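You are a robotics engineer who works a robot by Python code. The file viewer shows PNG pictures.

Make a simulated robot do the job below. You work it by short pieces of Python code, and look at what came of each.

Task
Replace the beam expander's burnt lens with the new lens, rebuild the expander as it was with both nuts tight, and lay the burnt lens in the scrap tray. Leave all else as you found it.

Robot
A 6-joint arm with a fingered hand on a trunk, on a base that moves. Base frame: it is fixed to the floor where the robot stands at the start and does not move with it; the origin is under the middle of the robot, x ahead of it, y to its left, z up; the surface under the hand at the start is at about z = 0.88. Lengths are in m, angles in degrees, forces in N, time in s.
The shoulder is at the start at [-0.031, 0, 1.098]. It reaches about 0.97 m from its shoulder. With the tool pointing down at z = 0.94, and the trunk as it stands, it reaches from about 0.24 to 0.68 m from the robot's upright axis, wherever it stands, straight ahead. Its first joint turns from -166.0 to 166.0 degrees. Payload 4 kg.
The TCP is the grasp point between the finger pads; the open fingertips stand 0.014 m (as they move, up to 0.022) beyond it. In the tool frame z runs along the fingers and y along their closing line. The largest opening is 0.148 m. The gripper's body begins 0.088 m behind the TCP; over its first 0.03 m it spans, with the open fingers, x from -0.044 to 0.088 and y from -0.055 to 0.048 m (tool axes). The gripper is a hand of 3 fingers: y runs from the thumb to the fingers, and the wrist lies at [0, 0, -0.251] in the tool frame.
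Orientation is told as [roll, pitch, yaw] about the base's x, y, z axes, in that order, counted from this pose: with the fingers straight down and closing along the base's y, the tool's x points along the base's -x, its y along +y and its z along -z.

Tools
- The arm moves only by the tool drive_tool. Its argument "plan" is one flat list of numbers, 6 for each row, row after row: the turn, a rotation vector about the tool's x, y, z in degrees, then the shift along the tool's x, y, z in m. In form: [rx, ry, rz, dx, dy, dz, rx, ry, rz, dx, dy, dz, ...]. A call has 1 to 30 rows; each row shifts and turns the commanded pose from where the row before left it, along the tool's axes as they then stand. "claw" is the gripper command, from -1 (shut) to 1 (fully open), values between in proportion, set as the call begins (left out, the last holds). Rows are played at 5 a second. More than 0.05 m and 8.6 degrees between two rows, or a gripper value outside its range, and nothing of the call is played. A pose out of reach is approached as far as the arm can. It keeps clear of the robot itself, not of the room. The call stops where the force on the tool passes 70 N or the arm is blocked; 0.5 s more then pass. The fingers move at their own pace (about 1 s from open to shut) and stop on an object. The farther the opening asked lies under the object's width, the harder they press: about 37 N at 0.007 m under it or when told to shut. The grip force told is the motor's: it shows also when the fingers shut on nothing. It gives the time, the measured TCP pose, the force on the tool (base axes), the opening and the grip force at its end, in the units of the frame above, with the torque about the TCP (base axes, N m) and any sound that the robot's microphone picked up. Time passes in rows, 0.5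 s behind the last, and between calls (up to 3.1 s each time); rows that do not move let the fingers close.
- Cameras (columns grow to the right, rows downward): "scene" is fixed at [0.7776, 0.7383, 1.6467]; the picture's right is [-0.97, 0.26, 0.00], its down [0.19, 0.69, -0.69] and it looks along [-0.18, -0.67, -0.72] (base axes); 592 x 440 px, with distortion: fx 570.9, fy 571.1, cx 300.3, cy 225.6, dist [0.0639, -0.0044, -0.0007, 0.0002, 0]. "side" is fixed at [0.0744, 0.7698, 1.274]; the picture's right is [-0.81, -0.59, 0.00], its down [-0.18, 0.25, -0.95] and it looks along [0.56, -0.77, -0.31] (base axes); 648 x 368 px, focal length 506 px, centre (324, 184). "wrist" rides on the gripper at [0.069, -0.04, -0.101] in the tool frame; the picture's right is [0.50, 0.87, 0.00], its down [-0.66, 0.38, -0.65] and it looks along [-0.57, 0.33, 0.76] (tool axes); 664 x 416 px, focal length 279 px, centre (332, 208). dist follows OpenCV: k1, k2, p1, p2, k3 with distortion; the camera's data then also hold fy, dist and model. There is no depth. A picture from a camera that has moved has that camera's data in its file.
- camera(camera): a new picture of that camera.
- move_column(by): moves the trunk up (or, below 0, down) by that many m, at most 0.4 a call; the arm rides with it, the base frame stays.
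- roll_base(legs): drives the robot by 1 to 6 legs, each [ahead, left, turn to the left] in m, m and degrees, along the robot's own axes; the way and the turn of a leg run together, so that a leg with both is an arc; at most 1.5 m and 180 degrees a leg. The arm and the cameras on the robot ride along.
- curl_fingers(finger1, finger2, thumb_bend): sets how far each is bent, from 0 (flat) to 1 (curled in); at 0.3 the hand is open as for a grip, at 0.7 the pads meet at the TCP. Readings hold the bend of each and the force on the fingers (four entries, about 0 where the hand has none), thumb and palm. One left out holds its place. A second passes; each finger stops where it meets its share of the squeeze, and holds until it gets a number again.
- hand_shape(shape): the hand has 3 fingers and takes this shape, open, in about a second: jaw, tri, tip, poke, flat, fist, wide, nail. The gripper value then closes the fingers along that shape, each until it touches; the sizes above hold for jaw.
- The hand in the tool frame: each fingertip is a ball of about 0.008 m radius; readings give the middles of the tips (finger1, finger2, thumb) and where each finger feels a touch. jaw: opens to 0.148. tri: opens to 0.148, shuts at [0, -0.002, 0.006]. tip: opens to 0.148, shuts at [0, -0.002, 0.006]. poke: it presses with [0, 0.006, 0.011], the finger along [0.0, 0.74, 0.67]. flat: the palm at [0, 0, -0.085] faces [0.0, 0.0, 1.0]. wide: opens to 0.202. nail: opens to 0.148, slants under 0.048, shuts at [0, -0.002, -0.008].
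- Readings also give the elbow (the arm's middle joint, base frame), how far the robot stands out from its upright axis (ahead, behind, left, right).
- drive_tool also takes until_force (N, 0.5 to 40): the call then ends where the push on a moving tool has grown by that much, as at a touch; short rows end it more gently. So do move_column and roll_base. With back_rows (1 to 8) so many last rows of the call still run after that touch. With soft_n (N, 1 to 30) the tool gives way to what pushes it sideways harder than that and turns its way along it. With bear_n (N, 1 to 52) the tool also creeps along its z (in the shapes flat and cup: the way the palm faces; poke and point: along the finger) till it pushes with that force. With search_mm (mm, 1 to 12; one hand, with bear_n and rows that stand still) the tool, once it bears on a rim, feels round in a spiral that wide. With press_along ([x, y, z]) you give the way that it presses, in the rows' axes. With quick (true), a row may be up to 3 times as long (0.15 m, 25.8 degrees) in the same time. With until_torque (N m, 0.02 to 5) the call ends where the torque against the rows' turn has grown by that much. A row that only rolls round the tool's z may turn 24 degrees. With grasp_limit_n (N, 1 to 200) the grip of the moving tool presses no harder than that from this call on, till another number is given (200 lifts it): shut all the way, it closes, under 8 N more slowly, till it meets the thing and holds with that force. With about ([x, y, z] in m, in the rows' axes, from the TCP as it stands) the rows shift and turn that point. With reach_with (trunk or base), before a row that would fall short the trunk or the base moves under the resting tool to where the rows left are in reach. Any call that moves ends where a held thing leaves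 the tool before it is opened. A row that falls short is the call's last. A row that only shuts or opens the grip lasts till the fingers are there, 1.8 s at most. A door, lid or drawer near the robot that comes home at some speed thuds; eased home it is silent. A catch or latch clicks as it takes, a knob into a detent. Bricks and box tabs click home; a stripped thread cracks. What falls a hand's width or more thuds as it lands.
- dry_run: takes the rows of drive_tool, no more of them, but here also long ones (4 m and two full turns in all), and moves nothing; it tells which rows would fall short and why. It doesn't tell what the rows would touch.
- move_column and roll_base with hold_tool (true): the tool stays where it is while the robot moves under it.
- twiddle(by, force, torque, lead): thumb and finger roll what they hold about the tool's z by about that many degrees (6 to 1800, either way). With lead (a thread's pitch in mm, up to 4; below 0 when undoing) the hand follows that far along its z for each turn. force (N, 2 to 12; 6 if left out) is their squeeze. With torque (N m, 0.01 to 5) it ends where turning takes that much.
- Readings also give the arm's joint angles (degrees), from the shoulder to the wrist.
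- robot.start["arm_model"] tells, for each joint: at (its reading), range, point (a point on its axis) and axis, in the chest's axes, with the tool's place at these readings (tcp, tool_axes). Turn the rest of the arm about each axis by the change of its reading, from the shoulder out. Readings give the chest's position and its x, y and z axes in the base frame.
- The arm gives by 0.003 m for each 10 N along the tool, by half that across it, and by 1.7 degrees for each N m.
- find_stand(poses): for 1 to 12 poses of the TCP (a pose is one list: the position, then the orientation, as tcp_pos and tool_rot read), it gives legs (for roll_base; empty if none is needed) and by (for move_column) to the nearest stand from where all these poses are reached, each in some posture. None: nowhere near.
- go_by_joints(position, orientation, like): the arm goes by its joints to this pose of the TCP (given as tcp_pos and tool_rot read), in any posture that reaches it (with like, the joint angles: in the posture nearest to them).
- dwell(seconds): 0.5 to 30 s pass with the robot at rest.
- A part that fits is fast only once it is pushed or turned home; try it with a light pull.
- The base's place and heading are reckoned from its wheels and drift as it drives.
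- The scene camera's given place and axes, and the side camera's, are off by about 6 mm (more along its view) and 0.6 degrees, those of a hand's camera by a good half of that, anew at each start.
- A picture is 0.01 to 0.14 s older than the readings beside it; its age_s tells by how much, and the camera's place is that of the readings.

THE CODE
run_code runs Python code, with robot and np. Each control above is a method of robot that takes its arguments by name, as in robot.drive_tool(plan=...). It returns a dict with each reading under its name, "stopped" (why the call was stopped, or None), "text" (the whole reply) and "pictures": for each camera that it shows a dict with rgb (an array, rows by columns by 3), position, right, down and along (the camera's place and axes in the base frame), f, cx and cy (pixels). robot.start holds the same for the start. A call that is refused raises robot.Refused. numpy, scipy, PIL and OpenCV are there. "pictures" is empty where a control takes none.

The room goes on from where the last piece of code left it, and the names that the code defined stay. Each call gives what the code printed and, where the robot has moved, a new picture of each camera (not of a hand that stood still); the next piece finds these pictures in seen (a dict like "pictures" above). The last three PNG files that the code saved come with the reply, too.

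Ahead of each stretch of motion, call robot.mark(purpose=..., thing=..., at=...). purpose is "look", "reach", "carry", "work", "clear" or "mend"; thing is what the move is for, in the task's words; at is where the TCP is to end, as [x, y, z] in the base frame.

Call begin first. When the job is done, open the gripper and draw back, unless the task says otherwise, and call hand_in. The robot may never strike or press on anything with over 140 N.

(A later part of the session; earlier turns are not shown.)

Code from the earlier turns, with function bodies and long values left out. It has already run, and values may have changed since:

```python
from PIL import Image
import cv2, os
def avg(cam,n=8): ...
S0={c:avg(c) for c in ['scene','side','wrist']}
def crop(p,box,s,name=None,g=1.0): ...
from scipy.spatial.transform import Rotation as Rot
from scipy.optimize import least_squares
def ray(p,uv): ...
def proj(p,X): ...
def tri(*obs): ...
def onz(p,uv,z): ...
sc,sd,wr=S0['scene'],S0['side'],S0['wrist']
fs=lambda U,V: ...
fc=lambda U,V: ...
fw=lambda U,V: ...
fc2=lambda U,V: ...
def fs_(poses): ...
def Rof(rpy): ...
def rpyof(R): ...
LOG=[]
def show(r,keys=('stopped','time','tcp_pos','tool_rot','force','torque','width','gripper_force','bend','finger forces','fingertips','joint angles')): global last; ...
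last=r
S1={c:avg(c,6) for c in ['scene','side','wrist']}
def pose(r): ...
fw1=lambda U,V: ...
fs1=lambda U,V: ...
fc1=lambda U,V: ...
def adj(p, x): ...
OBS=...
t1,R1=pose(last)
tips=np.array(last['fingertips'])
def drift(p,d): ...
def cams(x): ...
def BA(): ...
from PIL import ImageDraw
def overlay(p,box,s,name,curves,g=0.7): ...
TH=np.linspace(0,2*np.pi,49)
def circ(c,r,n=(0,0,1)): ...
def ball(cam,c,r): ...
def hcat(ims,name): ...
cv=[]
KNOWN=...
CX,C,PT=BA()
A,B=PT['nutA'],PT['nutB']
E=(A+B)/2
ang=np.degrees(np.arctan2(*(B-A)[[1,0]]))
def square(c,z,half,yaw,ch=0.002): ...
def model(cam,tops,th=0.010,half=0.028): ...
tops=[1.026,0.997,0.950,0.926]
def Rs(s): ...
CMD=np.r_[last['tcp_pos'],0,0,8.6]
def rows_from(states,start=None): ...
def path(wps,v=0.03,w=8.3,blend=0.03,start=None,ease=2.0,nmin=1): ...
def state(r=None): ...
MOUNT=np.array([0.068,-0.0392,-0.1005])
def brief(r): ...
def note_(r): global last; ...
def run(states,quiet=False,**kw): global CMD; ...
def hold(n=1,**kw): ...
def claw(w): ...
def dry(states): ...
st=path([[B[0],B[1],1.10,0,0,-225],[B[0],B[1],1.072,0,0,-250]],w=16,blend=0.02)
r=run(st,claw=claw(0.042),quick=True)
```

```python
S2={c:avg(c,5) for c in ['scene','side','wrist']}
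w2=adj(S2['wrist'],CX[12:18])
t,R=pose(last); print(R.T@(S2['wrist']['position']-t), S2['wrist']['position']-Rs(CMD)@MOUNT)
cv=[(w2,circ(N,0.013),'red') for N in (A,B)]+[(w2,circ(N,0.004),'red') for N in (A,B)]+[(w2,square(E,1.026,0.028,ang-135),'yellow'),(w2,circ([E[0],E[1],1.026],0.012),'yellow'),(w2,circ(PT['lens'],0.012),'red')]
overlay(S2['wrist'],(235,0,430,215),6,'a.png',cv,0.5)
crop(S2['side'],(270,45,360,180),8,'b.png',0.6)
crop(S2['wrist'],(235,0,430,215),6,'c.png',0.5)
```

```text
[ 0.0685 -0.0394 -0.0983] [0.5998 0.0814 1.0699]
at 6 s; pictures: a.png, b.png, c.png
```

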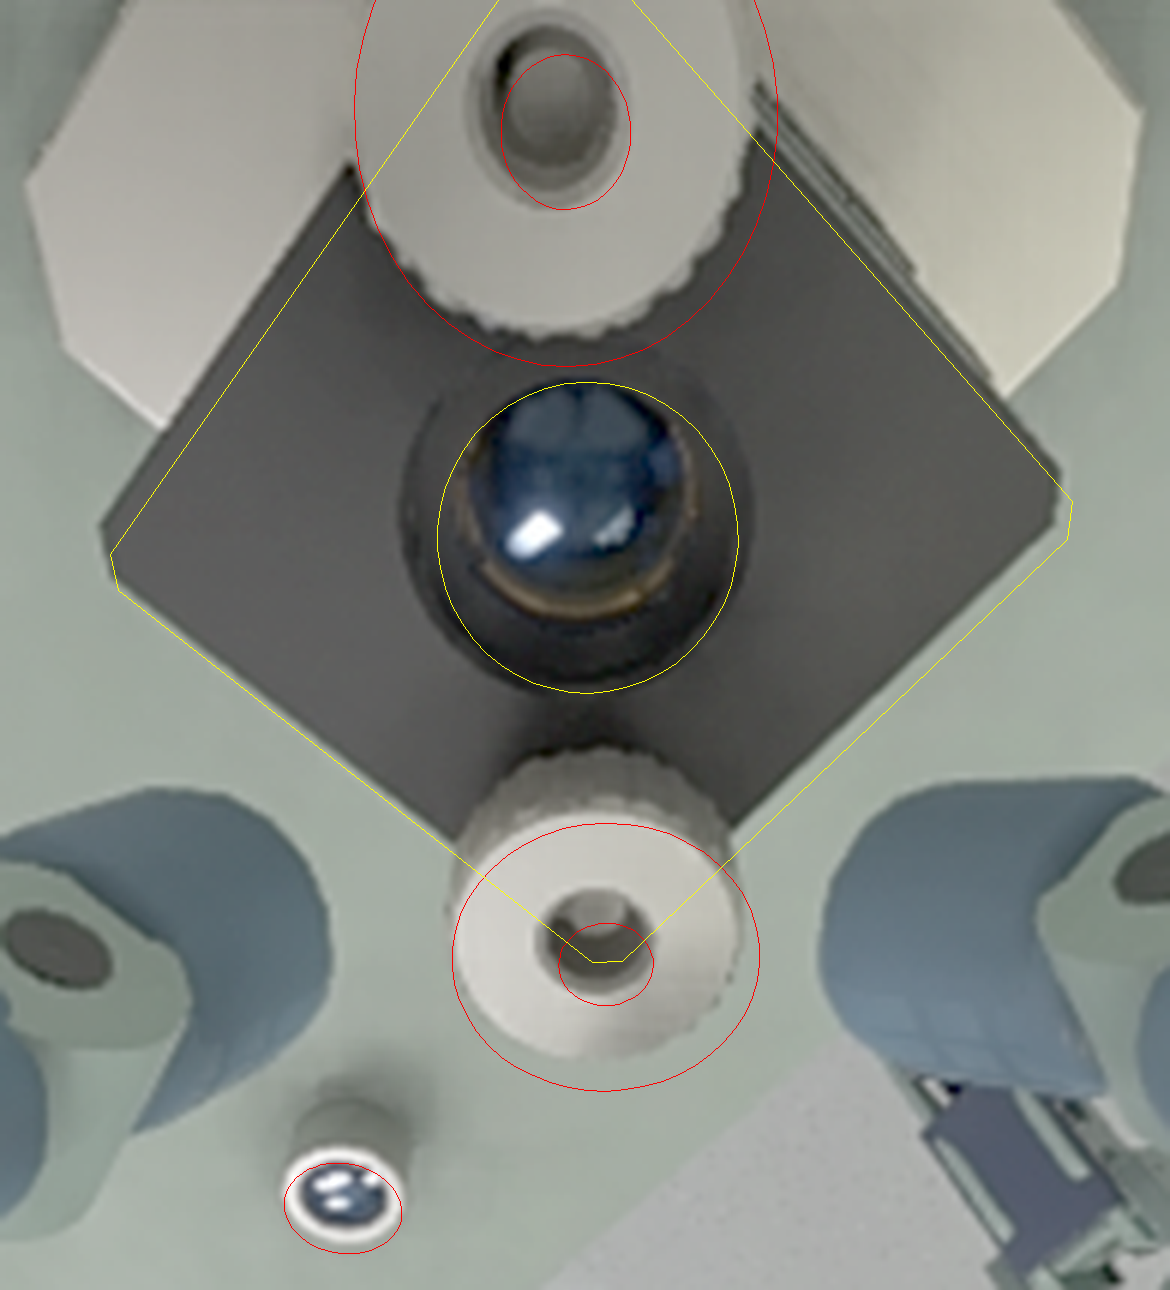

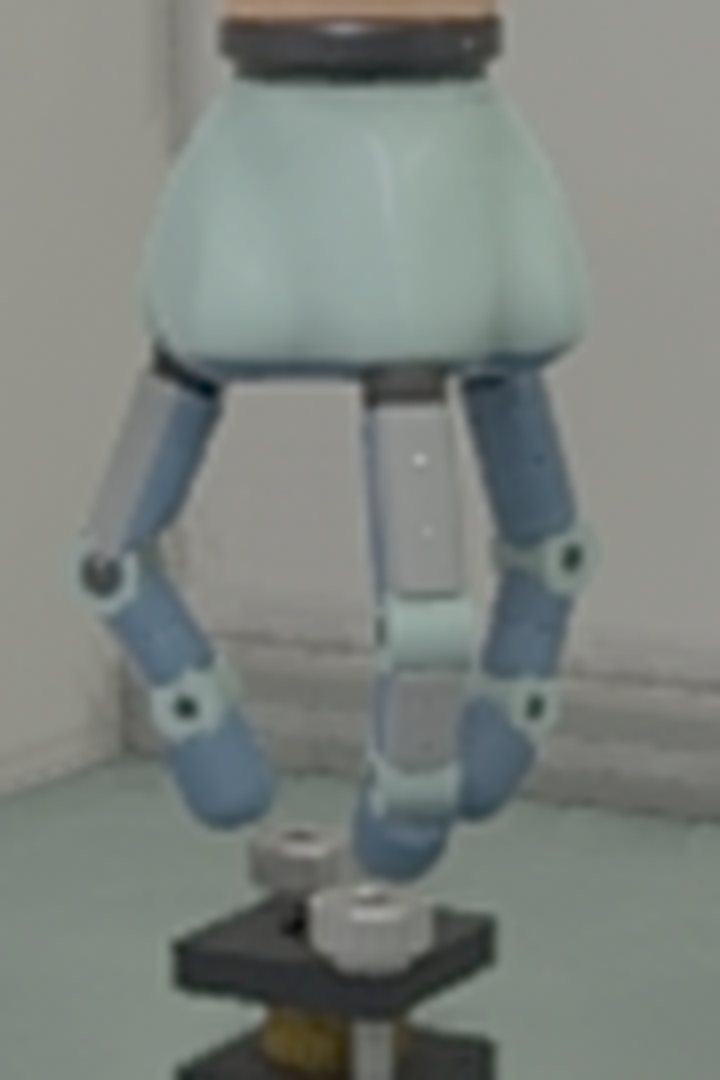

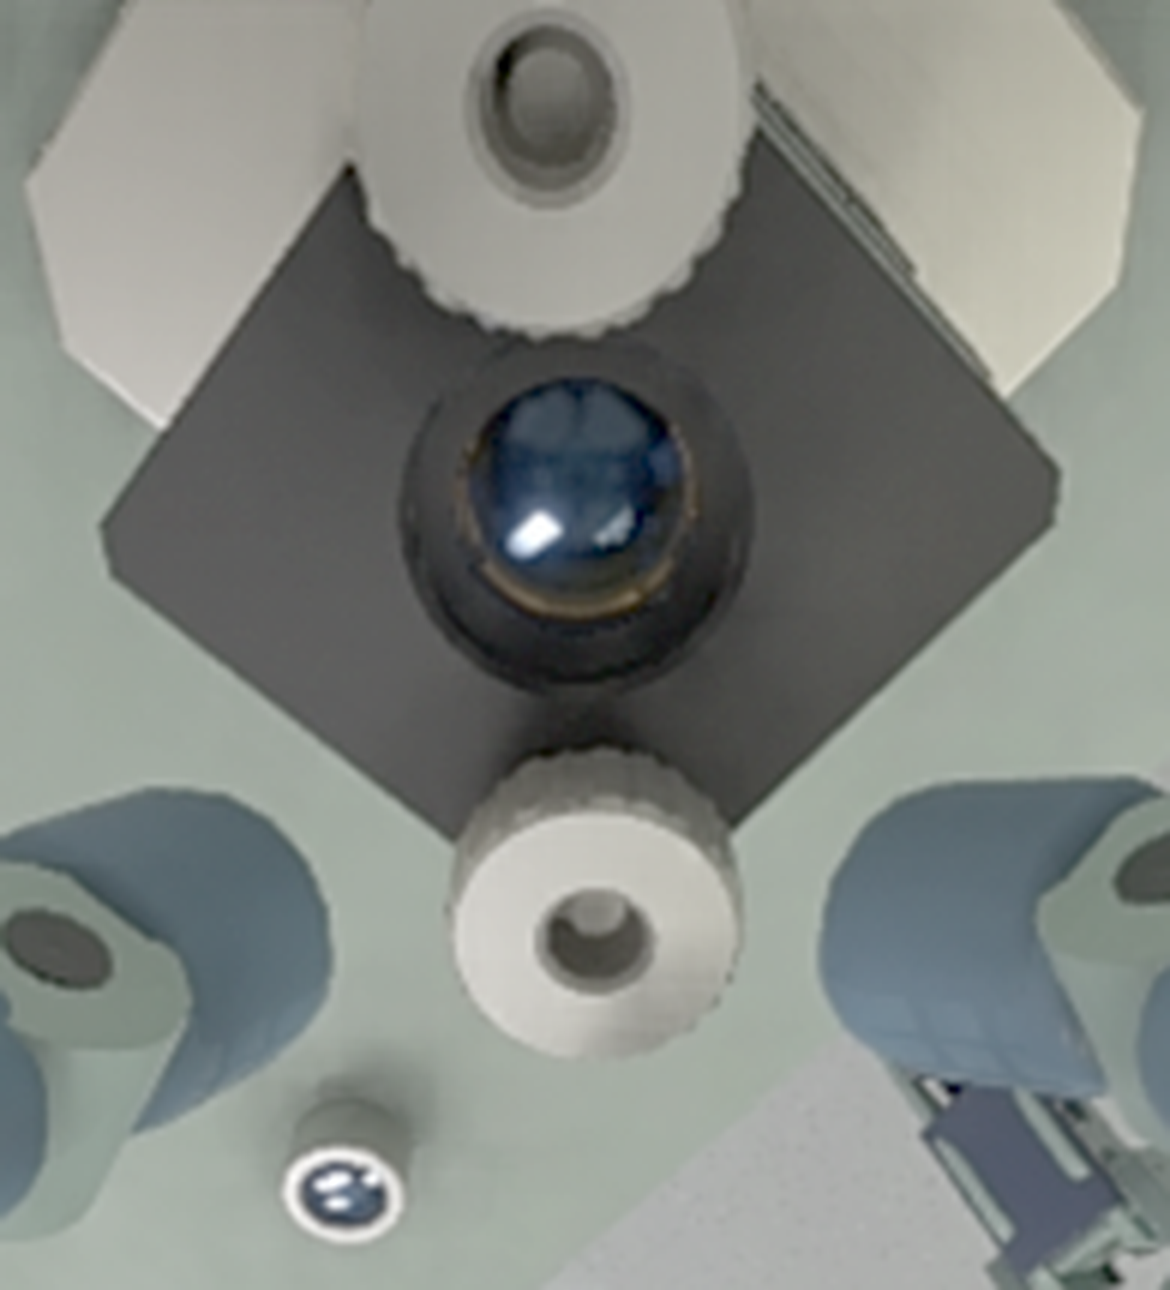

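```python
WM=np.array([[0.5,0.866,0],[-0.6553,0.3783,-0.6538],[-0.5662,0.3269,0.7567]]).T
U_,_,V_=np.linalg.svd(WM); WM=U_@V_
MOUNT=np.array([0.0682,-0.0393,-0.0997])
def wcam(t,R,x=None):
    M=R@WM; p={'position':t+R@MOUNT,'right':M[:,0],'down':M[:,1],'along':M[:,2],'f':279.2,'cx':332.,'cy':208.}
    return adj(p,CX[12:18] if x is None else x)
def bestpose(r,p,cmd=None,wc=1.0):
    t,R=pose(r); Rc=np.stack([p['right'],p['down'],p['along']],1)@WM.T; U_,_,V_=np.linalg.svd(Rc); Rc=U_@V_
    Rl=[R,Rc]; w=[1,1]
    if cmd is not None: Rl.append(Rs(cmd)); w.append(wc)
    Rm=Rot.from_matrix(np.array(Rl)).mean(w).as_matrix()
    tl=[t,p['position']-Rm@MOUNT]+([cmd[:3]] if cmd is not None else [])
    return np.average(tl,0,w),Rm
WV={'w0':bestpose(robot.start,S0['wrist']),'w1':bestpose({'tcp_pos':[0.5028,0.0449,1.118],'tool_rot':[-0.1,0,8.6]},S1['wrist']),'w2':bestpose(last,S2['wrist'],CMD)}
fw2=lambda U,V:(235+U/6,V/6)
OBS['nutA'].append(('w2',fw2(548,108))); OBS['nutB'].append(('w2',fw2(595,941))); OBS['lens'].append(('w2',fw2(343,1194)))
OBS['b6'].append(('w2',fw2(62,345))); OBS['b5'].append(('w2',fw2(1120,282)))
# tips seen by fixed cameras: (cam, wrist view, tip in tool frame, uv)
tp1=np.array([[0.0715,0.0414,0.0062],[-0.0709,0.0411,0.0062],[-0.0001,-0.0814,0.0054]]); tp2=np.array(last['fingertips'])
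fs2=lambda U,V:(270+U/8,45+V/8)
TIPF=[('sd','w1',tp1[1],fs1(197,846)),('sd','w1',tp1[0],fs1(863,909)),('sd','w1',tp1[2],fs1(737,780)),('sc','w1',tp1[1],fc1(194,1002)),('sc','w1',tp1[0],fc1(860,813)),
 ('sd','w0',tp1[1],(435+170/7.5,878/7.5)),('sd','w0',tp1[0],(435+833/7.5,948/7.5)),('sd','w0',tp1[2],(435+657/7.5,836/7.5)),
 ('sd','w2',tp2[2],fs2(230,785)),('sd','w2',tp2[1],fs2(398,837))]
TIPW=[(tp1[1],(331.4,292),(0.7,1.5)),(tp1[2],KNOWN[-2][2],(2.5,2.5)),(tp1[0],KNOWN[-1][2],(2.5,2.5)),(tp2[1],(331.3,234.5),(0.7,2))]
def BA2(verbose=True):
    names=list(OBS); wn=list(WV); nw=len(wn)
    def getC(x):
        C={'sc':adj(sc,x[0:6]),'sd':adj(sd,x[6:12])}; TP={}
        for i,k in enumerate(wn):
            d=x[18+6*i:24+6*i]; t,R=WV[k]; TP[k]=(t+d[:3],Rot.from_rotvec(d[3:]).as_matrix()@R); C[k]=wcam(*TP[k],x[12:18])
        return C,TP
    n0=18+6*nw; x0=np.r_[CX[:18],np.zeros(6*nw)]; C0,_=getC(x0)
    X0=[tri(*[(C0[v],uv) for v,uv in OBS[n]])[0] for n in names]
    sig=np.r_[[.008,.008,.011],[.012]*3,[.008,.008,.011],[.012]*3,[.003,.003,.006],[.006]*3]
    for k in wn: sig=np.r_[sig,[.005,.005,.001,.002,.002,.008] if k=='w0' else [.0005]*3+[.0012]*3]
    I=wcam
    def res(x):
        C,TP=getC(x); r=[x[:n0]/sig]
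        for i,n in enumerate(names):
            for v,uv in OBS[n]: r.append((proj(C[v],x[n0+3*i:n0+3+3*i])-uv)/(0.3 if n[0] in 'nlr' else 0.6))
        for v,k,X,uv in TIPF: r.append((proj(C[v],TP[k][0]+TP[k][1]@X)-uv)/0.6)
        w=wcam(np.zeros(3),np.eye(3),x[12:18])
        for X,uv,s in TIPW: r.append((proj(w,X)-uv)/s)
        return np.concatenate(r)
    s=least_squares(res,np.r_[x0,np.ravel(X0)],loss='soft_l1',x_scale=0.01); x=s.x; C,TP=getC(x)
    cov=np.linalg.inv(s.jac.T@s.jac); PT={n:x[n0+3*i:n0+3+3*i] for i,n in enumerate(names)}
    if verbose:
        print('cost',s.cost,len(s.fun))
        for n,a in zip(['sc','sd','w'],[0,6,12]): print(n,x[a:a+3],np.degrees(x[a+3:a+6]))
        for i,k in enumerate(wn): print(k,(x[18+6*i:21+6*i]*1000).round(1),np.degrees(x[21+6*i:24+6*i]).round(2))
        for i,n in enumerate(names): print(n,PT[n],(1000*np.sqrt(np.diag(cov)[n0+3*i:n0+3+3*i])).round(1),np.round([np.linalg.norm(proj(C[v],PT[n])-uv) for v,uv in OBS[n]],1))
    return x[:18],C,PT,TP
CX,C,PT,TP=BA2()
A,B=PT['nutA'],PT['nutB']; E=(A+B)/2; ang=np.degrees(np.arctan2(*(B-A)[[1,0]])); print(E,ang,np.linalg.norm(A-B)); print(TP['w2'][0]-CMD[:3])
```

```text
cost 22.926100458673435 146
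sc [0.009  0.     0.0044] [ 0.694  -0.1279  0.4669]
sd [0.0011 0.0067 0.0073] [ 0.4012 -0.284   0.0898]
w [0.0003 0.0003 0.0077] [ 0.2999 -0.056  -0.0933]
w0 [0.1 0.7 0.5] [ 0.11  0.05 -0.35]
w1 [ 0.1 -0.1 -0.2] [-0.03 -0.01 -0.01]
w2 [-0.1  0.1  0.1] [ 0.01 -0.    0.01]
nutA [0.646  0.0444 1.0416] [0.6 0.7 0.8] [0.2 0.  0.1 0.1]
nutB [0.599  0.0796 1.0412] [0.5 0.5 0.7] [0.2 0.  0.1 0.8 0.1]
lens [0.5218 0.2095 0.8981] [0.7 0.8 1.1] [0.2 0.2 0.1 0.3 0.1]
b1 [0.6875 0.0248 0.9054] [1.3 1.1 1.7] [0.2 0.4 0.6]
b2 [0.6754 0.0105 0.905 ] [1.3 1.1 1.9] [0.3 0.3 0.9]
b3 [0.5696 0.1135 0.9039] [0.9 0.9 1.3] [0.7 0.2 0.8 0.9]
b4 [0.5587 0.0981 0.904 ] [0.9 0.9 1.3] [0.5 0.2 0.5 1. ]
b5 [0.5709 0.0089 0.9053] [0.7 0.7 1.4] [0.3 0.7 0.4 0.2]
b6 [0.6588 0.127  0.9037] [0.8 0.9 1.4] [0.2 1.1 0.2]
bt1 [0.8545 0.0596 1.145 ] [1.7 2.2 1.6] [0.2 0.1]
bt2 [0.7926 0.4687 1.1434] [2.8 2.3 2. ] [0. 0.]
tc [ 0.5111 -0.1171  0.88  ] [1.6 3.2 2.6] [0.2 0.2]
[0.6225 0.062  1.0414] 143.16885152557063 0.05877532814527232
[ 0.0002  0.0012 -0.0002]
at 6 s; pictures: none, as the robot has not moved
```

```python
ZN=1.0432
st=path([[0.5988,0.0786,ZN,0,0,-250]],v=0.009)
run(st)
hold(1,claw=-1,grasp_limit_n=8)
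def circ3(r=None):
    T=np.array((r or last)['fingertips'])[:,:2]; M=2*(T[1:]-T[0]); b=(T[1:]**2).sum(1)-(T[0]**2).sum(); c=np.linalg.solve(M,b)
    return c,np.linalg.norm(T[0]-c)
c,rr=circ3(); print('centre in tool',c,'r',rr,'world',Rs(CMD)@np.r_[c,0])
print(last['text'])
```

```text
t=7.8 stop=None pos=[0.5986 0.0804 1.0426] rot=[   0.1   -0.1 -250. ] err_mm=[-0.2  1.8 -0.6] err_deg=[ 0.1 -0.1  0. ] F=[0.2, 0.7, 1.6] T=[-0.03, 0.01, -0.02] w=0.0423 gf=0.0 J=[11.1, 9.6, 0.0, 103.3, 2.0, 58.6, 156.5]
   bend [0.59, 0.59, 0.58] ff [1.7, 0.0, 0.0, 0.1, 0.0, 0.1] tips [[0.0249, 0.0145, 0.0056], [-0.0251, 0.014, 0.0059], [-0.0004, -0.0296, 0.0063]]
   extra {'touch': [[0.0257, 0.0114, 0.0144], None, None], "joints allow a turn about the tool's z of": [10.0, -330.0]}
t=9.1 stop=None pos=[0.5983 0.0802 1.0425] rot=[   0.1    0.  -250. ] err_mm=[-0.5  1.6 -0.7] err_deg=[0.1 0.  0. ] F=[-0.3, -1.1, 0.4] T=[-0.04, 0.01, 0.02] w=0.022 gf=8.0 J=[11.1, 9.6, 0.0, 103.3, 2.0, 58.5, 156.6]
   bend [0.64, 0.65, 0.63] ff [7.3, 5.9, 0.0, 0.1, 5.2, 0.0] tips [[0.0161, 0.0089, 0.0061], [-0.0144, 0.0089, 0.0064], [-0.0002, -0.0197, 0.006]]
   extra {'mean force': [-0.28, -0.41, 1.68], 'touch': [[0.0124, 0.006, 0.0083], [-0.0101, 0.0067, 0.0067], [0.0006, -0.0144, 0.0053]], "joints allow a turn about the tool's z of": [10.0, -330.0]}
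centre in tool [ 0.0008 -0.0014] r 0.018376525529795205 world [ 0.0016 -0.0003  0.    ]
time: 9.1
tcp_pos: [0.5983, 0.0802, 1.0425]
tool_rot: [0.1, 0.0, 110.0]
force: [-0.3, -1.1, 0.4]
mean force: [-0.28, -0.41, 1.68]
torque: [-0.04, 0.01, 0.02]
width: 0.022
gripper_force: 8.0
shape: jaw
bend: [0.64, 0.65, 0.63]
finger forces: [7.3, 5.9, 0.0, 0.1, 5.2, 0.0]
fingertips: [[0.0161, 0.0089, 0.0061], [-0.0144, 0.0089, 0.0064], [-0.0002, -0.0197, 0.006]]
touch: [[0.0124, 0.006, 0.0083], [-0.0101, 0.0067, 0.0067], [0.0006, -0.0144, 0.0053]]
joint angles: [11.1, 9.6, 0.0, 103.3, 2.0, 58.5, 156.6]
elbow: [0.2851, 0.0971, 1.4422]
joints allow a turn about the tool's z of: [10.0, -330.0]
trunk travel left (down, up): [-0.25, 0.067]
robot x, y, heading: [0.1627, 0.097, 8.6]
stands out: [0.504, 0.293, 0.343, 0.26]
chest position: [0.1016, 0.0894, 1.1029]
chest axes: [[0.9769, 0.1483, -0.154], [-0.15, 0.9887, 0.0001], [0.1523, 0.023, 0.9881]]
at 9 s; pictures: scene, wrist, side
```

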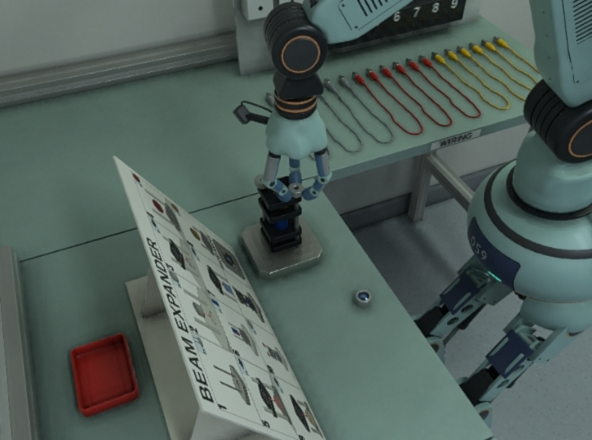

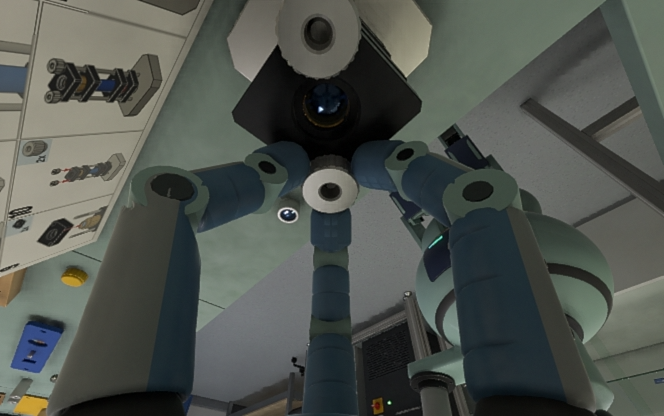

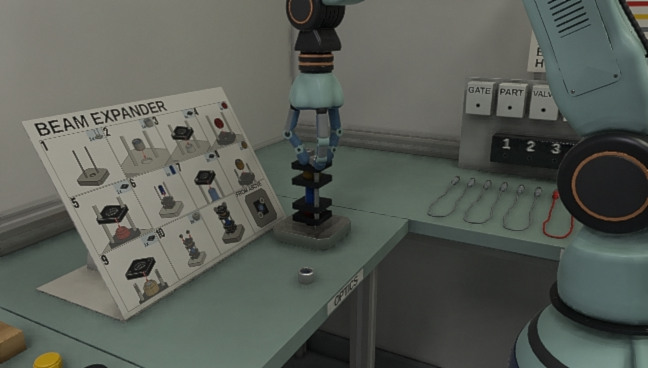

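```python
W=avg('wrist',5); wt=wcam(np.zeros(3),np.eye(3))
cv=[]
for z,col in [(0.0015,'red')]:
    cv+=[(wt,circ([0,0,z],0.0125),col),(wt,circ([0,0,z],0.005),col)]
for k in range(3): cv.append((wt,ball(wt,np.array(last['fingertips'][k]),0.009),'yellow'))
overlay(W,(265,125,400,260),8,'a.png',cv,0.6)
t,R=bestpose(last,W,CMD); print(t,rpyof(R))
```

```text
[0.5989 0.0793 1.0431] [  0.0598   0.0015 110.0166]
at 9 s; pictures: a.png
```

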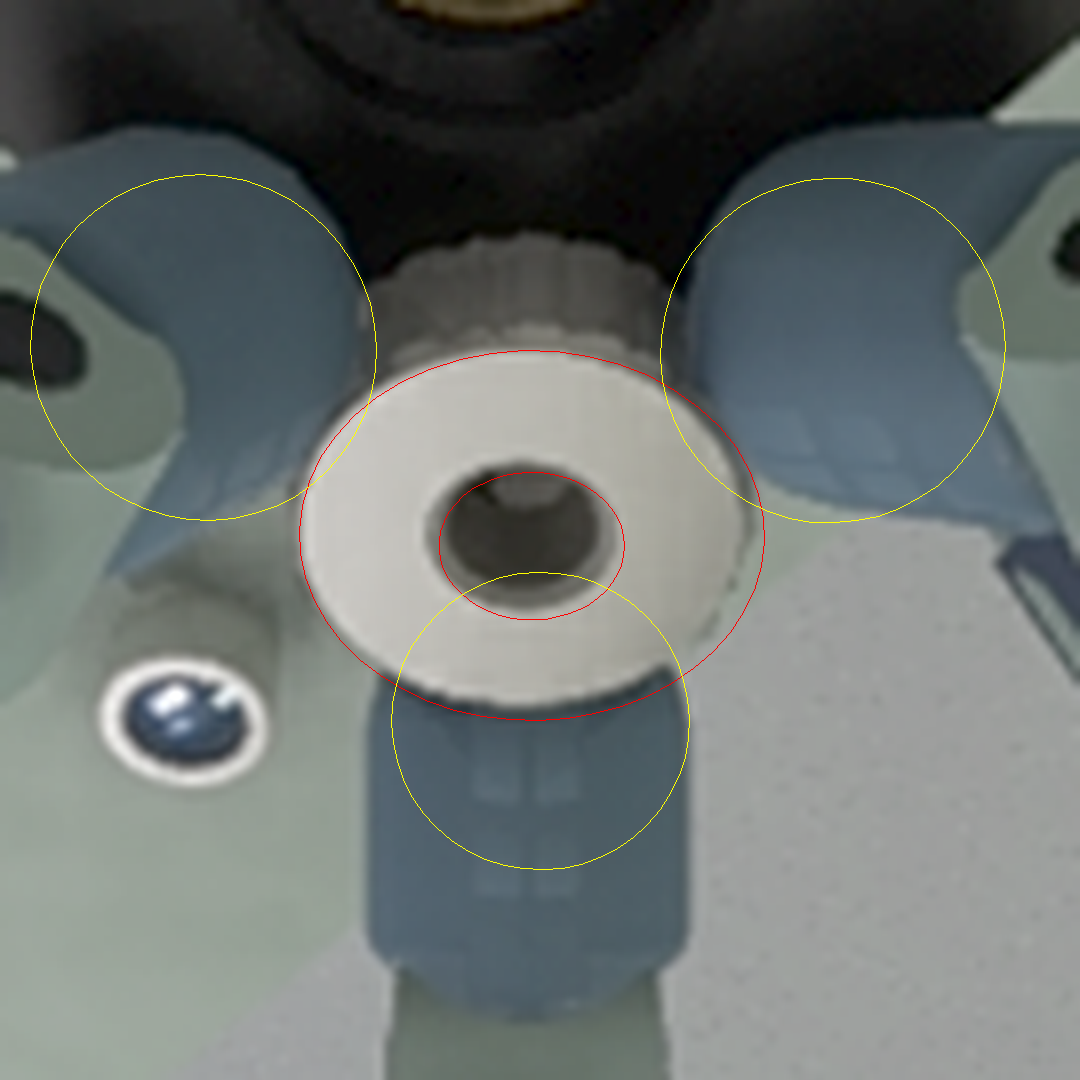

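```python
robot.mark(purpose='work',thing='near nut (unscrew)',at=[0.5996,0.0786,1.044])
def tgt(dx=0,dy=0,dz=0,dyaw=0,base=None): return (CMD if base is None else base)+np.array([dx,dy,dz,0,0,dyaw])
s=tgt(0.0007,0,0.0004); run([s,s],claw=-1,grasp_limit_n=25)
for i in range(4):
    s=tgt(dyaw=2.5); r=run([tgt(dyaw=1.25),s])
    if abs(r['torque'][2])>0.6: break
```

```text
t=9.7 stop=None pos=[0.5999 0.0793 1.0411] rot=[   0.2    0.  -250. ] err_mm=[ 0.4  0.7 -2.5] err_deg=[0.2 0.  0. ] F=[-0.9, 0.3, -0.4] T=[-0.06, 0.03, -0.02] w=0.0229 gf=24.8 J=[11.1, 9.7, 0.0, 103.2, 2.0, 58.6, 156.6]
   bend [0.65, 0.66, 0.63] ff [23.3, 22.4, 0.0, 0.1, 20.8, 0.0] tips [[0.0151, 0.0087, 0.0049], [-0.0147, 0.0074, 0.0053], [0.0005, -0.018, 0.0057]]
   extra {'touch': [[0.0126, 0.0066, 0.0065], [-0.0101, 0.0061, 0.0052], [-0.0002, -0.0125, 0.0053]], "joints allow a turn about the tool's z of": [10.0, -330.0]}
t=10.4 stop=None pos=[0.6002 0.0791 1.0411] rot=[   0.4    0.  -247.6] err_mm=[ 0.7  0.5 -2.5] err_deg=[ 0.4  0.  -0.1] F=[-2.8, 0.6, 0.4] T=[-0.05, 0.04, -0.05] w=0.0233 gf=24.9 J=[11.1, 9.9, 0.0, 103.0, 1.8, 58.8, 154.2]
   bend [0.65, 0.65, 0.63] ff [22.3, 24.3, 0.0, 0.1, 20.5, 0.1] tips [[0.0151, 0.0101, 0.0039], [-0.0143, 0.007, 0.0063], [0.0005, -0.018, 0.0057]]
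   extra {'touch': [[0.0113, 0.0071, 0.006], [-0.0112, 0.0066, 0.0059], [0.0002, -0.0129, 0.0054]], "joints allow a turn about the tool's z of": [10.0, -320.0]}
t=11.2 stop=None pos=[0.6004 0.0789 1.041 ] rot=[   0.2   -0.2 -245.2] err_mm=[ 0.9  0.3 -2.6] err_deg=[ 0.2 -0.2 -0.2] F=[-3.7, 0.7, 0.1] T=[0.0, 0.04, -0.09] w=0.0234 gf=25.4 J=[11.2, 9.9, 0.0, 103.0, 2.1, 58.7, 151.6]
   bend [0.65, 0.65, 0.63] ff [21.9, 25.7, 0.0, 0.1, 20.5, 0.0] tips [[0.0151, 0.0101, 0.0039], [-0.0164, 0.0069, 0.0064], [-0.0011, -0.018, 0.0049]]
   extra {'touch': [[0.0104, 0.0085, 0.0043], [-0.0108, 0.0059, 0.0065], [0.0005, -0.0126, 0.004]], "joints allow a turn about the tool's z of": [20.0, -320.0]}
t=11.9 stop=None pos=[0.6001 0.0794 1.0411] rot=[   0.2    0.  -243. ] err_mm=[ 0.6  0.8 -2.5] err_deg=[ 0.2  0.  -0.5] F=[-3.0, -0.7, -0.2] T=[0.03, 0.07, -0.17] w=0.0234 gf=24.9 J=[11.1, 9.8, 0.0, 103.1, 1.9, 58.6, 149.6]
   bend [0.65, 0.65, 0.63] ff [22.3, 25.4, 0.0, 0.1, 20.7, 0.0] tips [[0.0133, 0.0107, 0.005], [-0.0152, 0.0091, 0.0059], [-0.0011, -0.018, 0.0049]]
   extra {'touch': [[0.0097, 0.008, 0.0053], [-0.0115, 0.0056, 0.0063], [-0.001, -0.0135, 0.0045]], "joints allow a turn about the tool's z of": [20.0, -320.0]}
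t=12.6 stop=None pos=[0.6    0.0792 1.0412] rot=[   0.     0.1 -240.4] err_mm=[ 0.5  0.6 -2.4] err_deg=[ 0.   0.1 -0.4] F=[-1.4, -1.9, -0.1] T=[-0.02, 0.06, -0.2] w=0.0234 gf=24.7 J=[11.1, 9.7, 0.0, 103.3, 1.8, 58.4, 147.2]
   bend [0.65, 0.65, 0.63] ff [22.4, 24.5, 0.0, 0.0, 21.9, 0.0] tips [[0.0133, 0.0107, 0.005], [-0.0144, 0.0082, 0.0062], [-0.0011, -0.018, 0.0049]]
   extra {'touch': [[0.0101, 0.008, 0.005], [-0.0119, 0.0054, 0.0057], [0.0001, -0.0129, 0.0039]], "joints allow a turn about the tool's z of": [20.0, -320.0]}
at 13 s; pictures: scene, wrist, side
```

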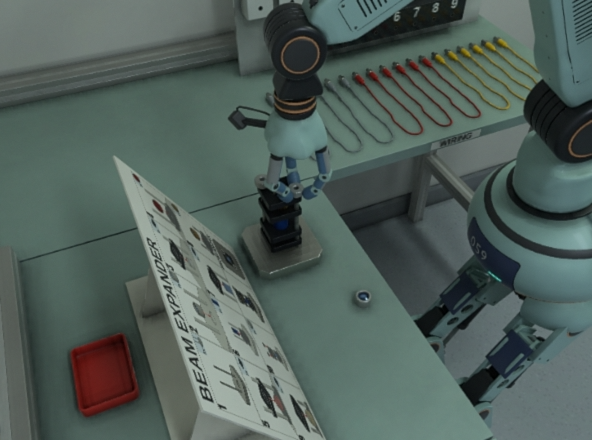

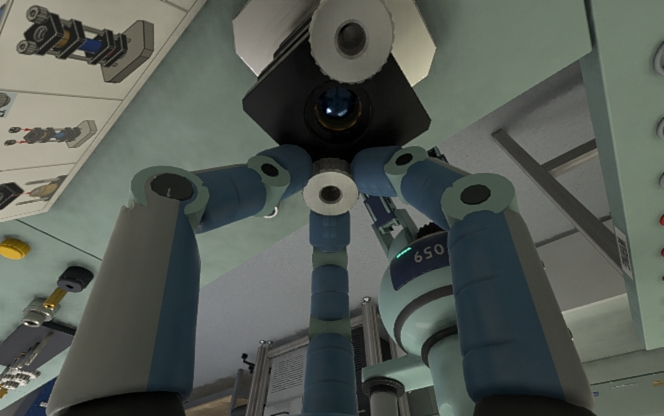

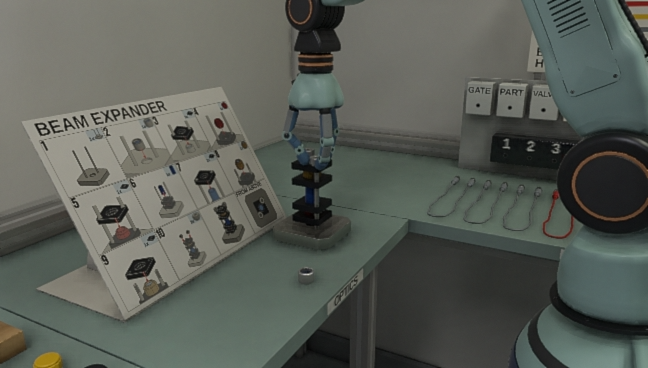

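```python
for i in range(4):
    s=tgt(dyaw=4); r=run([tgt(dyaw=2),s])
    if abs(r['torque'][2])>0.6 or abs(r['torque'][2])<0.1: break
```

```text
t=13.2 stop=None pos=[0.6    0.0794 1.0412] rot=[   0.2    0.  -236.4] err_mm=[ 0.5  0.8 -2.4] err_deg=[ 0.2  0.  -0.4] F=[-4.2, 0.9, 1.0] T=[0.05, 0.05, -0.13] w=0.0232 gf=25.2 J=[11.1, 9.9, 0.0, 103.0, 1.9, 58.7, 143.0]
   bend [0.65, 0.65, 0.63] ff [23.3, 24.3, 0.0, 0.0, 20.3, 0.0] tips [[0.0137, 0.0114, 0.0046], [-0.015, 0.007, 0.0058], [-0.0011, -0.018, 0.0049]]
   extra {'touch': [[0.0102, 0.0091, 0.0048], [-0.0112, 0.0045, 0.0059], [0.0009, -0.0129, 0.0048]], "joints allow a turn about the tool's z of": [30.0, -310.0]}
t=13.9 stop=None pos=[0.5997 0.0796 1.0411] rot=[   0.1    0.1 -232.5] err_mm=[ 0.2  1.  -2.5] err_deg=[ 0.1  0.1 -0.5] F=[-4.2, 1.0, 0.7] T=[0.0, 0.01, -0.26] w=0.0232 gf=25.4 J=[11.1, 9.7, 0.0, 103.3, 1.8, 58.4, 139.2]
   bend [0.65, 0.66, 0.63] ff [24.6, 23.3, 0.0, 0.0, 21.1, 0.0] tips [[0.0129, 0.0107, 0.0053], [-0.0151, 0.007, 0.0053], [-0.0011, -0.018, 0.0049]]
   extra {'touch': [[0.0092, 0.0074, 0.0052], [-0.0102, 0.0043, 0.0052], [-0.0005, -0.0128, 0.0044]], "joints allow a turn about the tool's z of": [30.0, -310.0]}
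t=14.7 stop=None pos=[0.5985 0.0812 1.0408] rot=[   0.1   -0.3 -228.6] err_mm=[-1.   2.6 -2.8] err_deg=[ 0.1 -0.3 -0.6] F=[-3.7, 0.1, -0.6] T=[-0.01, 0.04, -0.34] w=0.023 gf=25.2 J=[11.3, 9.8, 0.0, 103.1, 2.2, 58.7, 134.9]
   bend [0.65, 0.66, 0.63] ff [26.0, 23.6, 0.1, 0.0, 21.3, 0.0] tips [[0.0142, 0.0118, 0.004], [-0.0147, 0.0063, 0.0045], [-0.0001, -0.0181, 0.0044]]
   extra {'touch': [[0.0102, 0.0083, 0.0046], [-0.0106, 0.0039, 0.0054], [0.0001, -0.0134, 0.0048]], "joints allow a turn about the tool's z of": [30.0, -300.0]}
t=15.6 stop=None pos=[0.5981 0.0813 1.0408] rot=[   0.    -0.2 -224.9] err_mm=[-1.4  2.7 -2.8] err_deg=[ 0.  -0.2 -0.9] F=[-4.4, 0.2, -0.7] T=[0.01, 0.02, -0.41] w=0.0234 gf=24.9 J=[11.1, 9.7, 0.0, 103.3, 2.1, 58.4, 131.4]
   bend [0.65, 0.66, 0.63] ff [28.8, 23.3, 0.0, 0.0, 23.2, 0.0] tips [[0.0142, 0.0118, 0.004], [-0.0147, 0.0063, 0.0045], [0.0, -0.0179, 0.0044]]
   extra {'touch': [[0.0105, 0.0087, 0.0057], [-0.0099, 0.005, 0.005], [0.0001, -0.0119, 0.004]], "joints allow a turn about the tool's z of": [40.0, -300.0]}
at 16 s; pictures: scene, wrist, side
```

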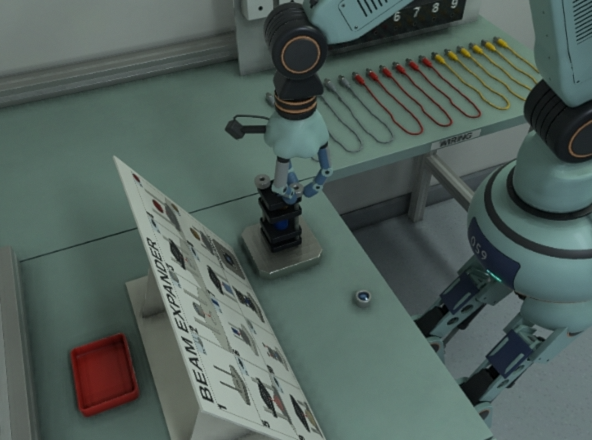

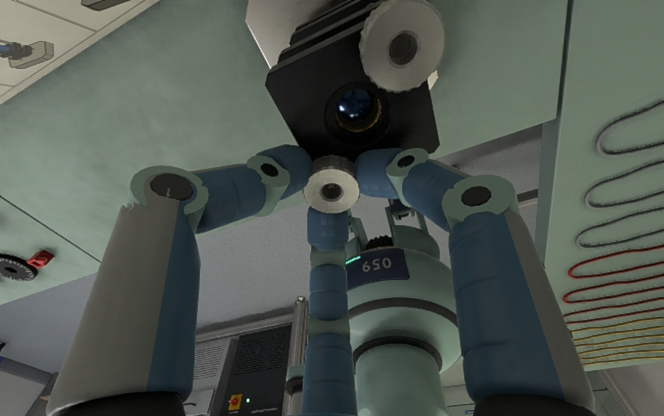

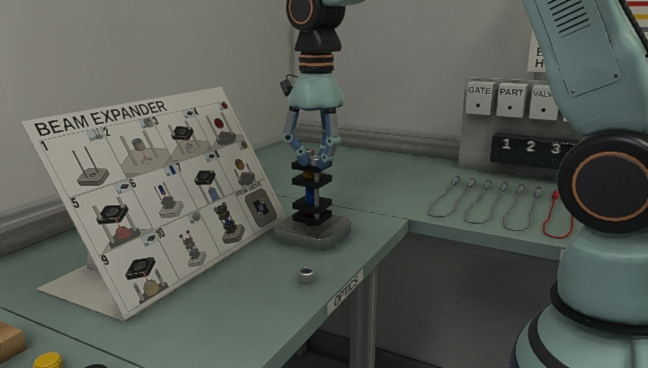

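```python
def shift_check(box=(238,225,330,285),cam='scene',ref=None,n=3):
    a=(ref or S0[cam])['rgb'][box[1]:box[3],box[0]:box[2]].astype(np.float32).mean(2); p=avg(cam,n)
    b=p['rgb'][box[1]:box[3],box[0]:box[2]].astype(np.float32).mean(2)
    cc,M=cv2.findTransformECC(a,b,np.eye(2,3,dtype=np.float32),cv2.MOTION_EUCLIDEAN)
    c=np.array([a.shape[1]/2,a.shape[0]/2,1]); print(cam,'cc',round(cc,3),'shift px',(M@c-c[:2]).round(2),'rot',round(np.degrees(np.arcsin(M[1,0])),2)); return p
p=shift_check(); q=shift_check((270,205,355,255),'side')
hcat([crop(S0['scene'],(235,165,330,285),6,None,.6),crop(p,(235,165,330,285),6,None,.6)],'a.png')
for l in LOG[-12:]:
    if l['cam']: print(l['cmd'][:3],l['tcp_pos'],(l['cam']['position']-Rs(l['cmd'])@MOUNT),l['chest position'])
```

```text
scene cc 0.96 shift px [-0.17  0.39] rot 0.05
side cc 0.986 shift px [-0.13  0.06] rot -0.07
at 16 s; pictures: a.png
```

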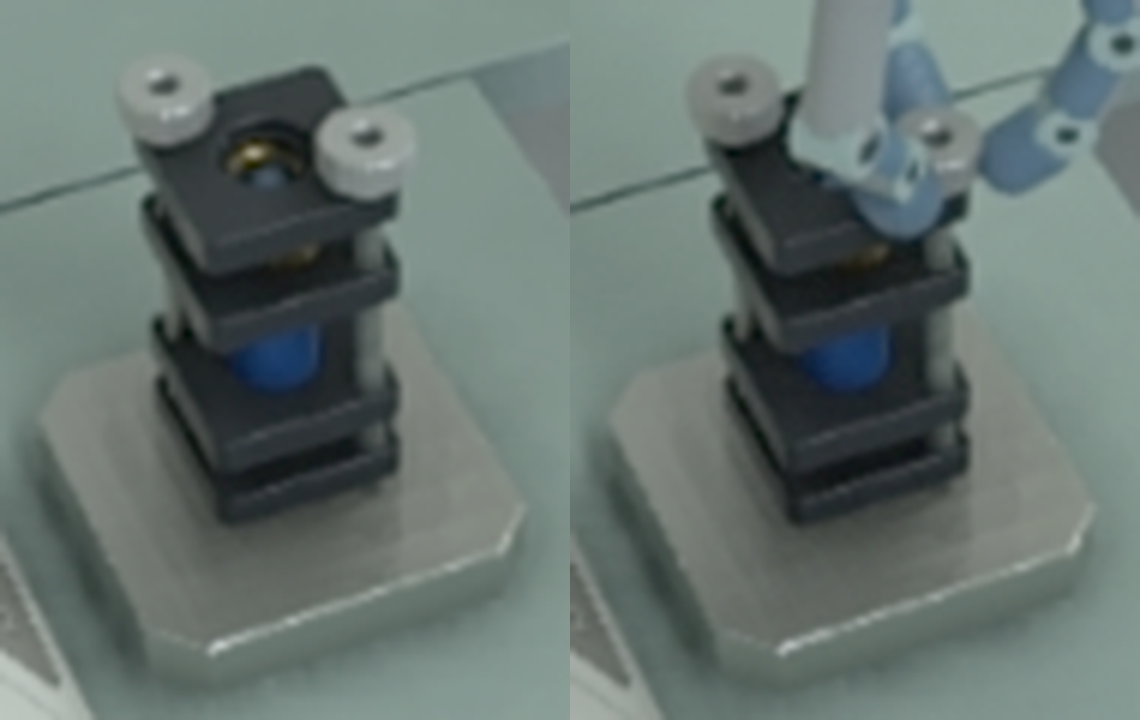

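```python
def brief2(r):
    s=state(r); print(f"t={r['time']} stop={r['stopped']} pos={s[:3]} rot={s[3:]} err={((s-CMD)[:3]*1000).round(1)} F={r.get('mean force',r['force'])} T={r['torque']} w={r['width']} ff={[r['finger forces'][i] for i in (0,1,4)]} J7={r['joint angles'][6]}",{k:v for k,v in r.items() if k not in robot.start and k not in('touch','mean force') and not k.startswith('joints allow')} or '')
r=run([tgt(dx=-0.0005,dyaw=2),tgt(dx=-0.001,dyaw=4)],quiet=True); brief2(r)
for i in range(3):
    if abs(r['torque'][2])>0.62 or abs(r['torque'][2])<0.2: break
    s=tgt(dyaw=4); r=run([tgt(dyaw=2),s],quiet=True); brief2(r)
p=shift_check(); q=shift_check((270,205,355,255),'side')
```

```text
t=16.5 stop=None pos=[0.597  0.0797 1.0407] rot=[  -0.1    0.1 -220.4] err=[-1.5  1.1 -2.9] F=[-8.3, 2.0, 0.2] T=[-0.11, -0.01, -0.37] w=0.0231 ff=[34.0, 21.8, 22.8] J7=127.2 
resynced
t=17.6 stop=stopped in row 2: the held thing left the tool; the commanded pose is now the measured one pos=[0.6023 0.0805 1.0502] rot=[  -0.6    0.5 -216.4] err=[0. 0. 0.] F=[1.7, -4.6, 17.1] T=[0.0, -0.04, 0.04] w=0.0001 ff=[0.0, 14.3, 12.6] J7=122.9 {'stopped in row 2': 'the held thing left the tool; the commanded pose is now the measured one'}
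scene cc 0.961 shift px [3.19 0.85] rot -2.08
side cc 0.98 shift px [0.82 0.88] rot -0.27
at 18 s; pictures: scene, wrist, side
```

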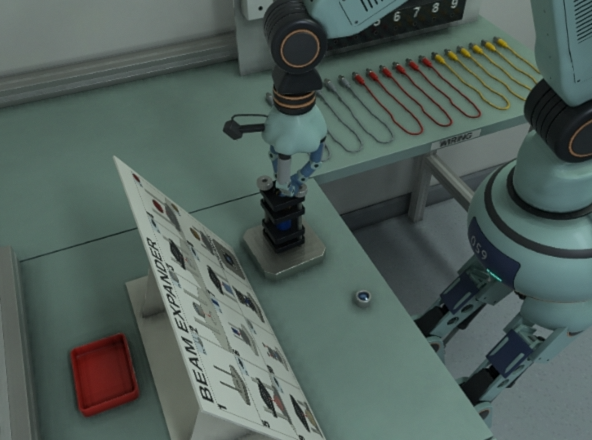

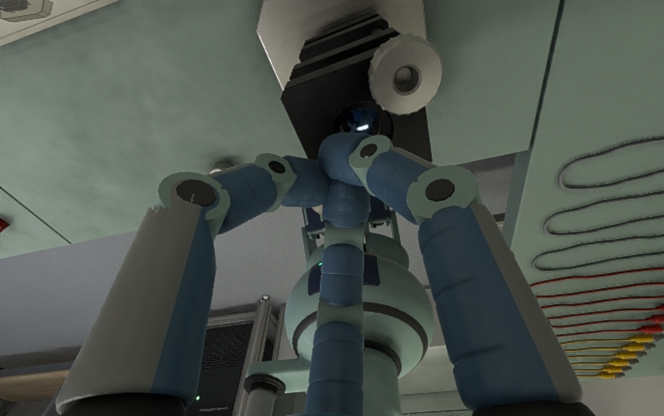

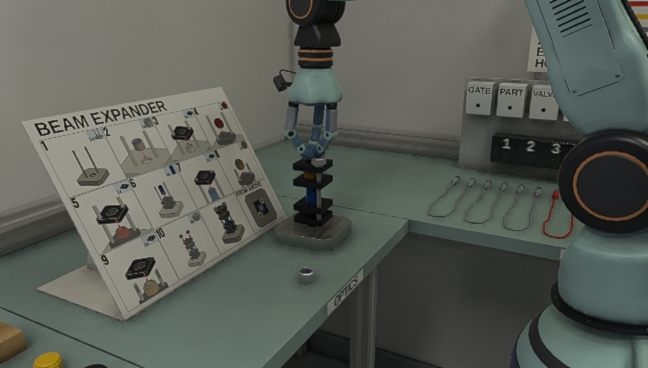

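```python
print(last['text'])
robot.mark(purpose='mend',thing='near nut (lift off after the slip)',at=[0.596,0.080,1.068])
st=path([[0.598,0.080,1.066,0,0,CMD[5]]],v=0.006)
r=run(st[:2],quiet=True); brief2(r)
r=run(st[2:]+[st[-1]],claw=claw(0.040),quiet=True); brief(r)
S3={c:avg(c,5) for c in ['scene','side','wrist']}
crop(S3['wrist'],(235,0,470,225),5,'a.png',0.5)
hcat([crop(S0['scene'],(235,165,335,285),6,None,.6),crop(S3['scene'],(235,165,335,285),6,None,.6)],'b.png')
print(sorted(os.listdir('pics'))[-40:])
```

```text
time: 17.6
tcp_pos: [0.6023, 0.0805, 1.0502]
tool_rot: [-0.6, 0.5, 143.6]
force: [1.7, -4.6, 17.1]
torque: [0.0, -0.04, 0.04]
width: 0.0001
gripper_force: 12.7
shape: jaw
bend: [0.69, 0.76, 0.68]
finger forces: [0.0, 14.3, 0.0, 0.1, 12.6, 0.0]
fingertips: [[0.0129, -0.0029, 0.0063], [0.0079, 0.0026, -0.0003], [0.0004, -0.0075, -0.0002]]
touch: [-, [0.0072, 0.0008, 0.0058], [-0.0019, -0.0054, 0.0075]]
joint angles: [11.1, 9.4, 0.0, 102.3, 2.2, 59.0, 122.9]
elbow: [0.2858, 0.0964, 1.4412]
joints allow a turn about the tool's z of: [50.0, -290.0]
trunk travel left (down, up): [-0.25, 0.067]
robot x, y, heading: [0.1625, 0.0967, 8.6]
stands out: [0.538, 0.293, 0.342, 0.26]
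chest position: [0.1011, 0.0886, 1.1031]
chest axes: [[0.9771, 0.1478, -0.1532], [-0.1495, 0.9888, 0.0004], [0.1515, 0.0225, 0.9882]]
stopped in row 2: the held thing left the tool; the commanded pose is now the measured one
t=18.5 stop=None pos=[0.6026 0.0825 1.0506] rot=[   0.     0.2 -216.4] err=[ 1.7  2.2 -4.9] F=[1.0, 1.6, 1.9] T=[-0.03, -0.01, 0.01] w=0.0001 ff=[0.0, 0.0, 0.1] J7=123.3 
t=19.9 stop=None pos=[0.5981 0.082  1.0595] rot=[   0.1   -0.4 -216.4] err_mm=[ 0.1  2.  -6.5] err_deg=[ 0.1 -0.4  0. ] F=[0.4, -0.7, 0.4] T=[0.01, 0.03, 0.02] w=0.0423 gf=0.0 J=[11.0, 8.7, 0.0, 101.6, 1.9, 61.3, 123.2]
   bend [0.59, 0.59, 0.58] ff [0.1, 0.0, 0.0, 0.0, 0.0, 0.1] tips [[0.0245, 0.0144, 0.0054], [-0.0245, 0.0138, 0.0059], [0.0003, -0.0274, 0.0049]]
   extra {"joints allow a turn about the tool's z of": [50.0, -290.0]}
['100_side.json', '100_side.png', '101_side.json', '101_side.png', '102_scene.json', '102_scene.png', '102_side.json', '102_side.png', '102_wrist.json', '102_wrist.png', '105_scene.json', '105_scene.png', '106_scene.json', '106_scene.png', '107_scene.json', '107_scene.png', '108_scene.json', '108_scene.png', '109_scene.json', '109_scene.png', '110_side.json', '110_side.png', '111_side.json', '111_side.png', '112_side.json', '112_side.png', '113_side.json', '113_side.png', '114_side.json', '114_side.png', '115_wrist.json', '115_wrist.png', '116_wrist.json', '116_wrist.png', '117_wrist.json', '117_wrist.png', '118_wrist.json', '118_wrist.png', '119_wrist.json', '119_wrist.png']
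at 20 s; pictures: scene, wrist, side, a.png, b.png
```

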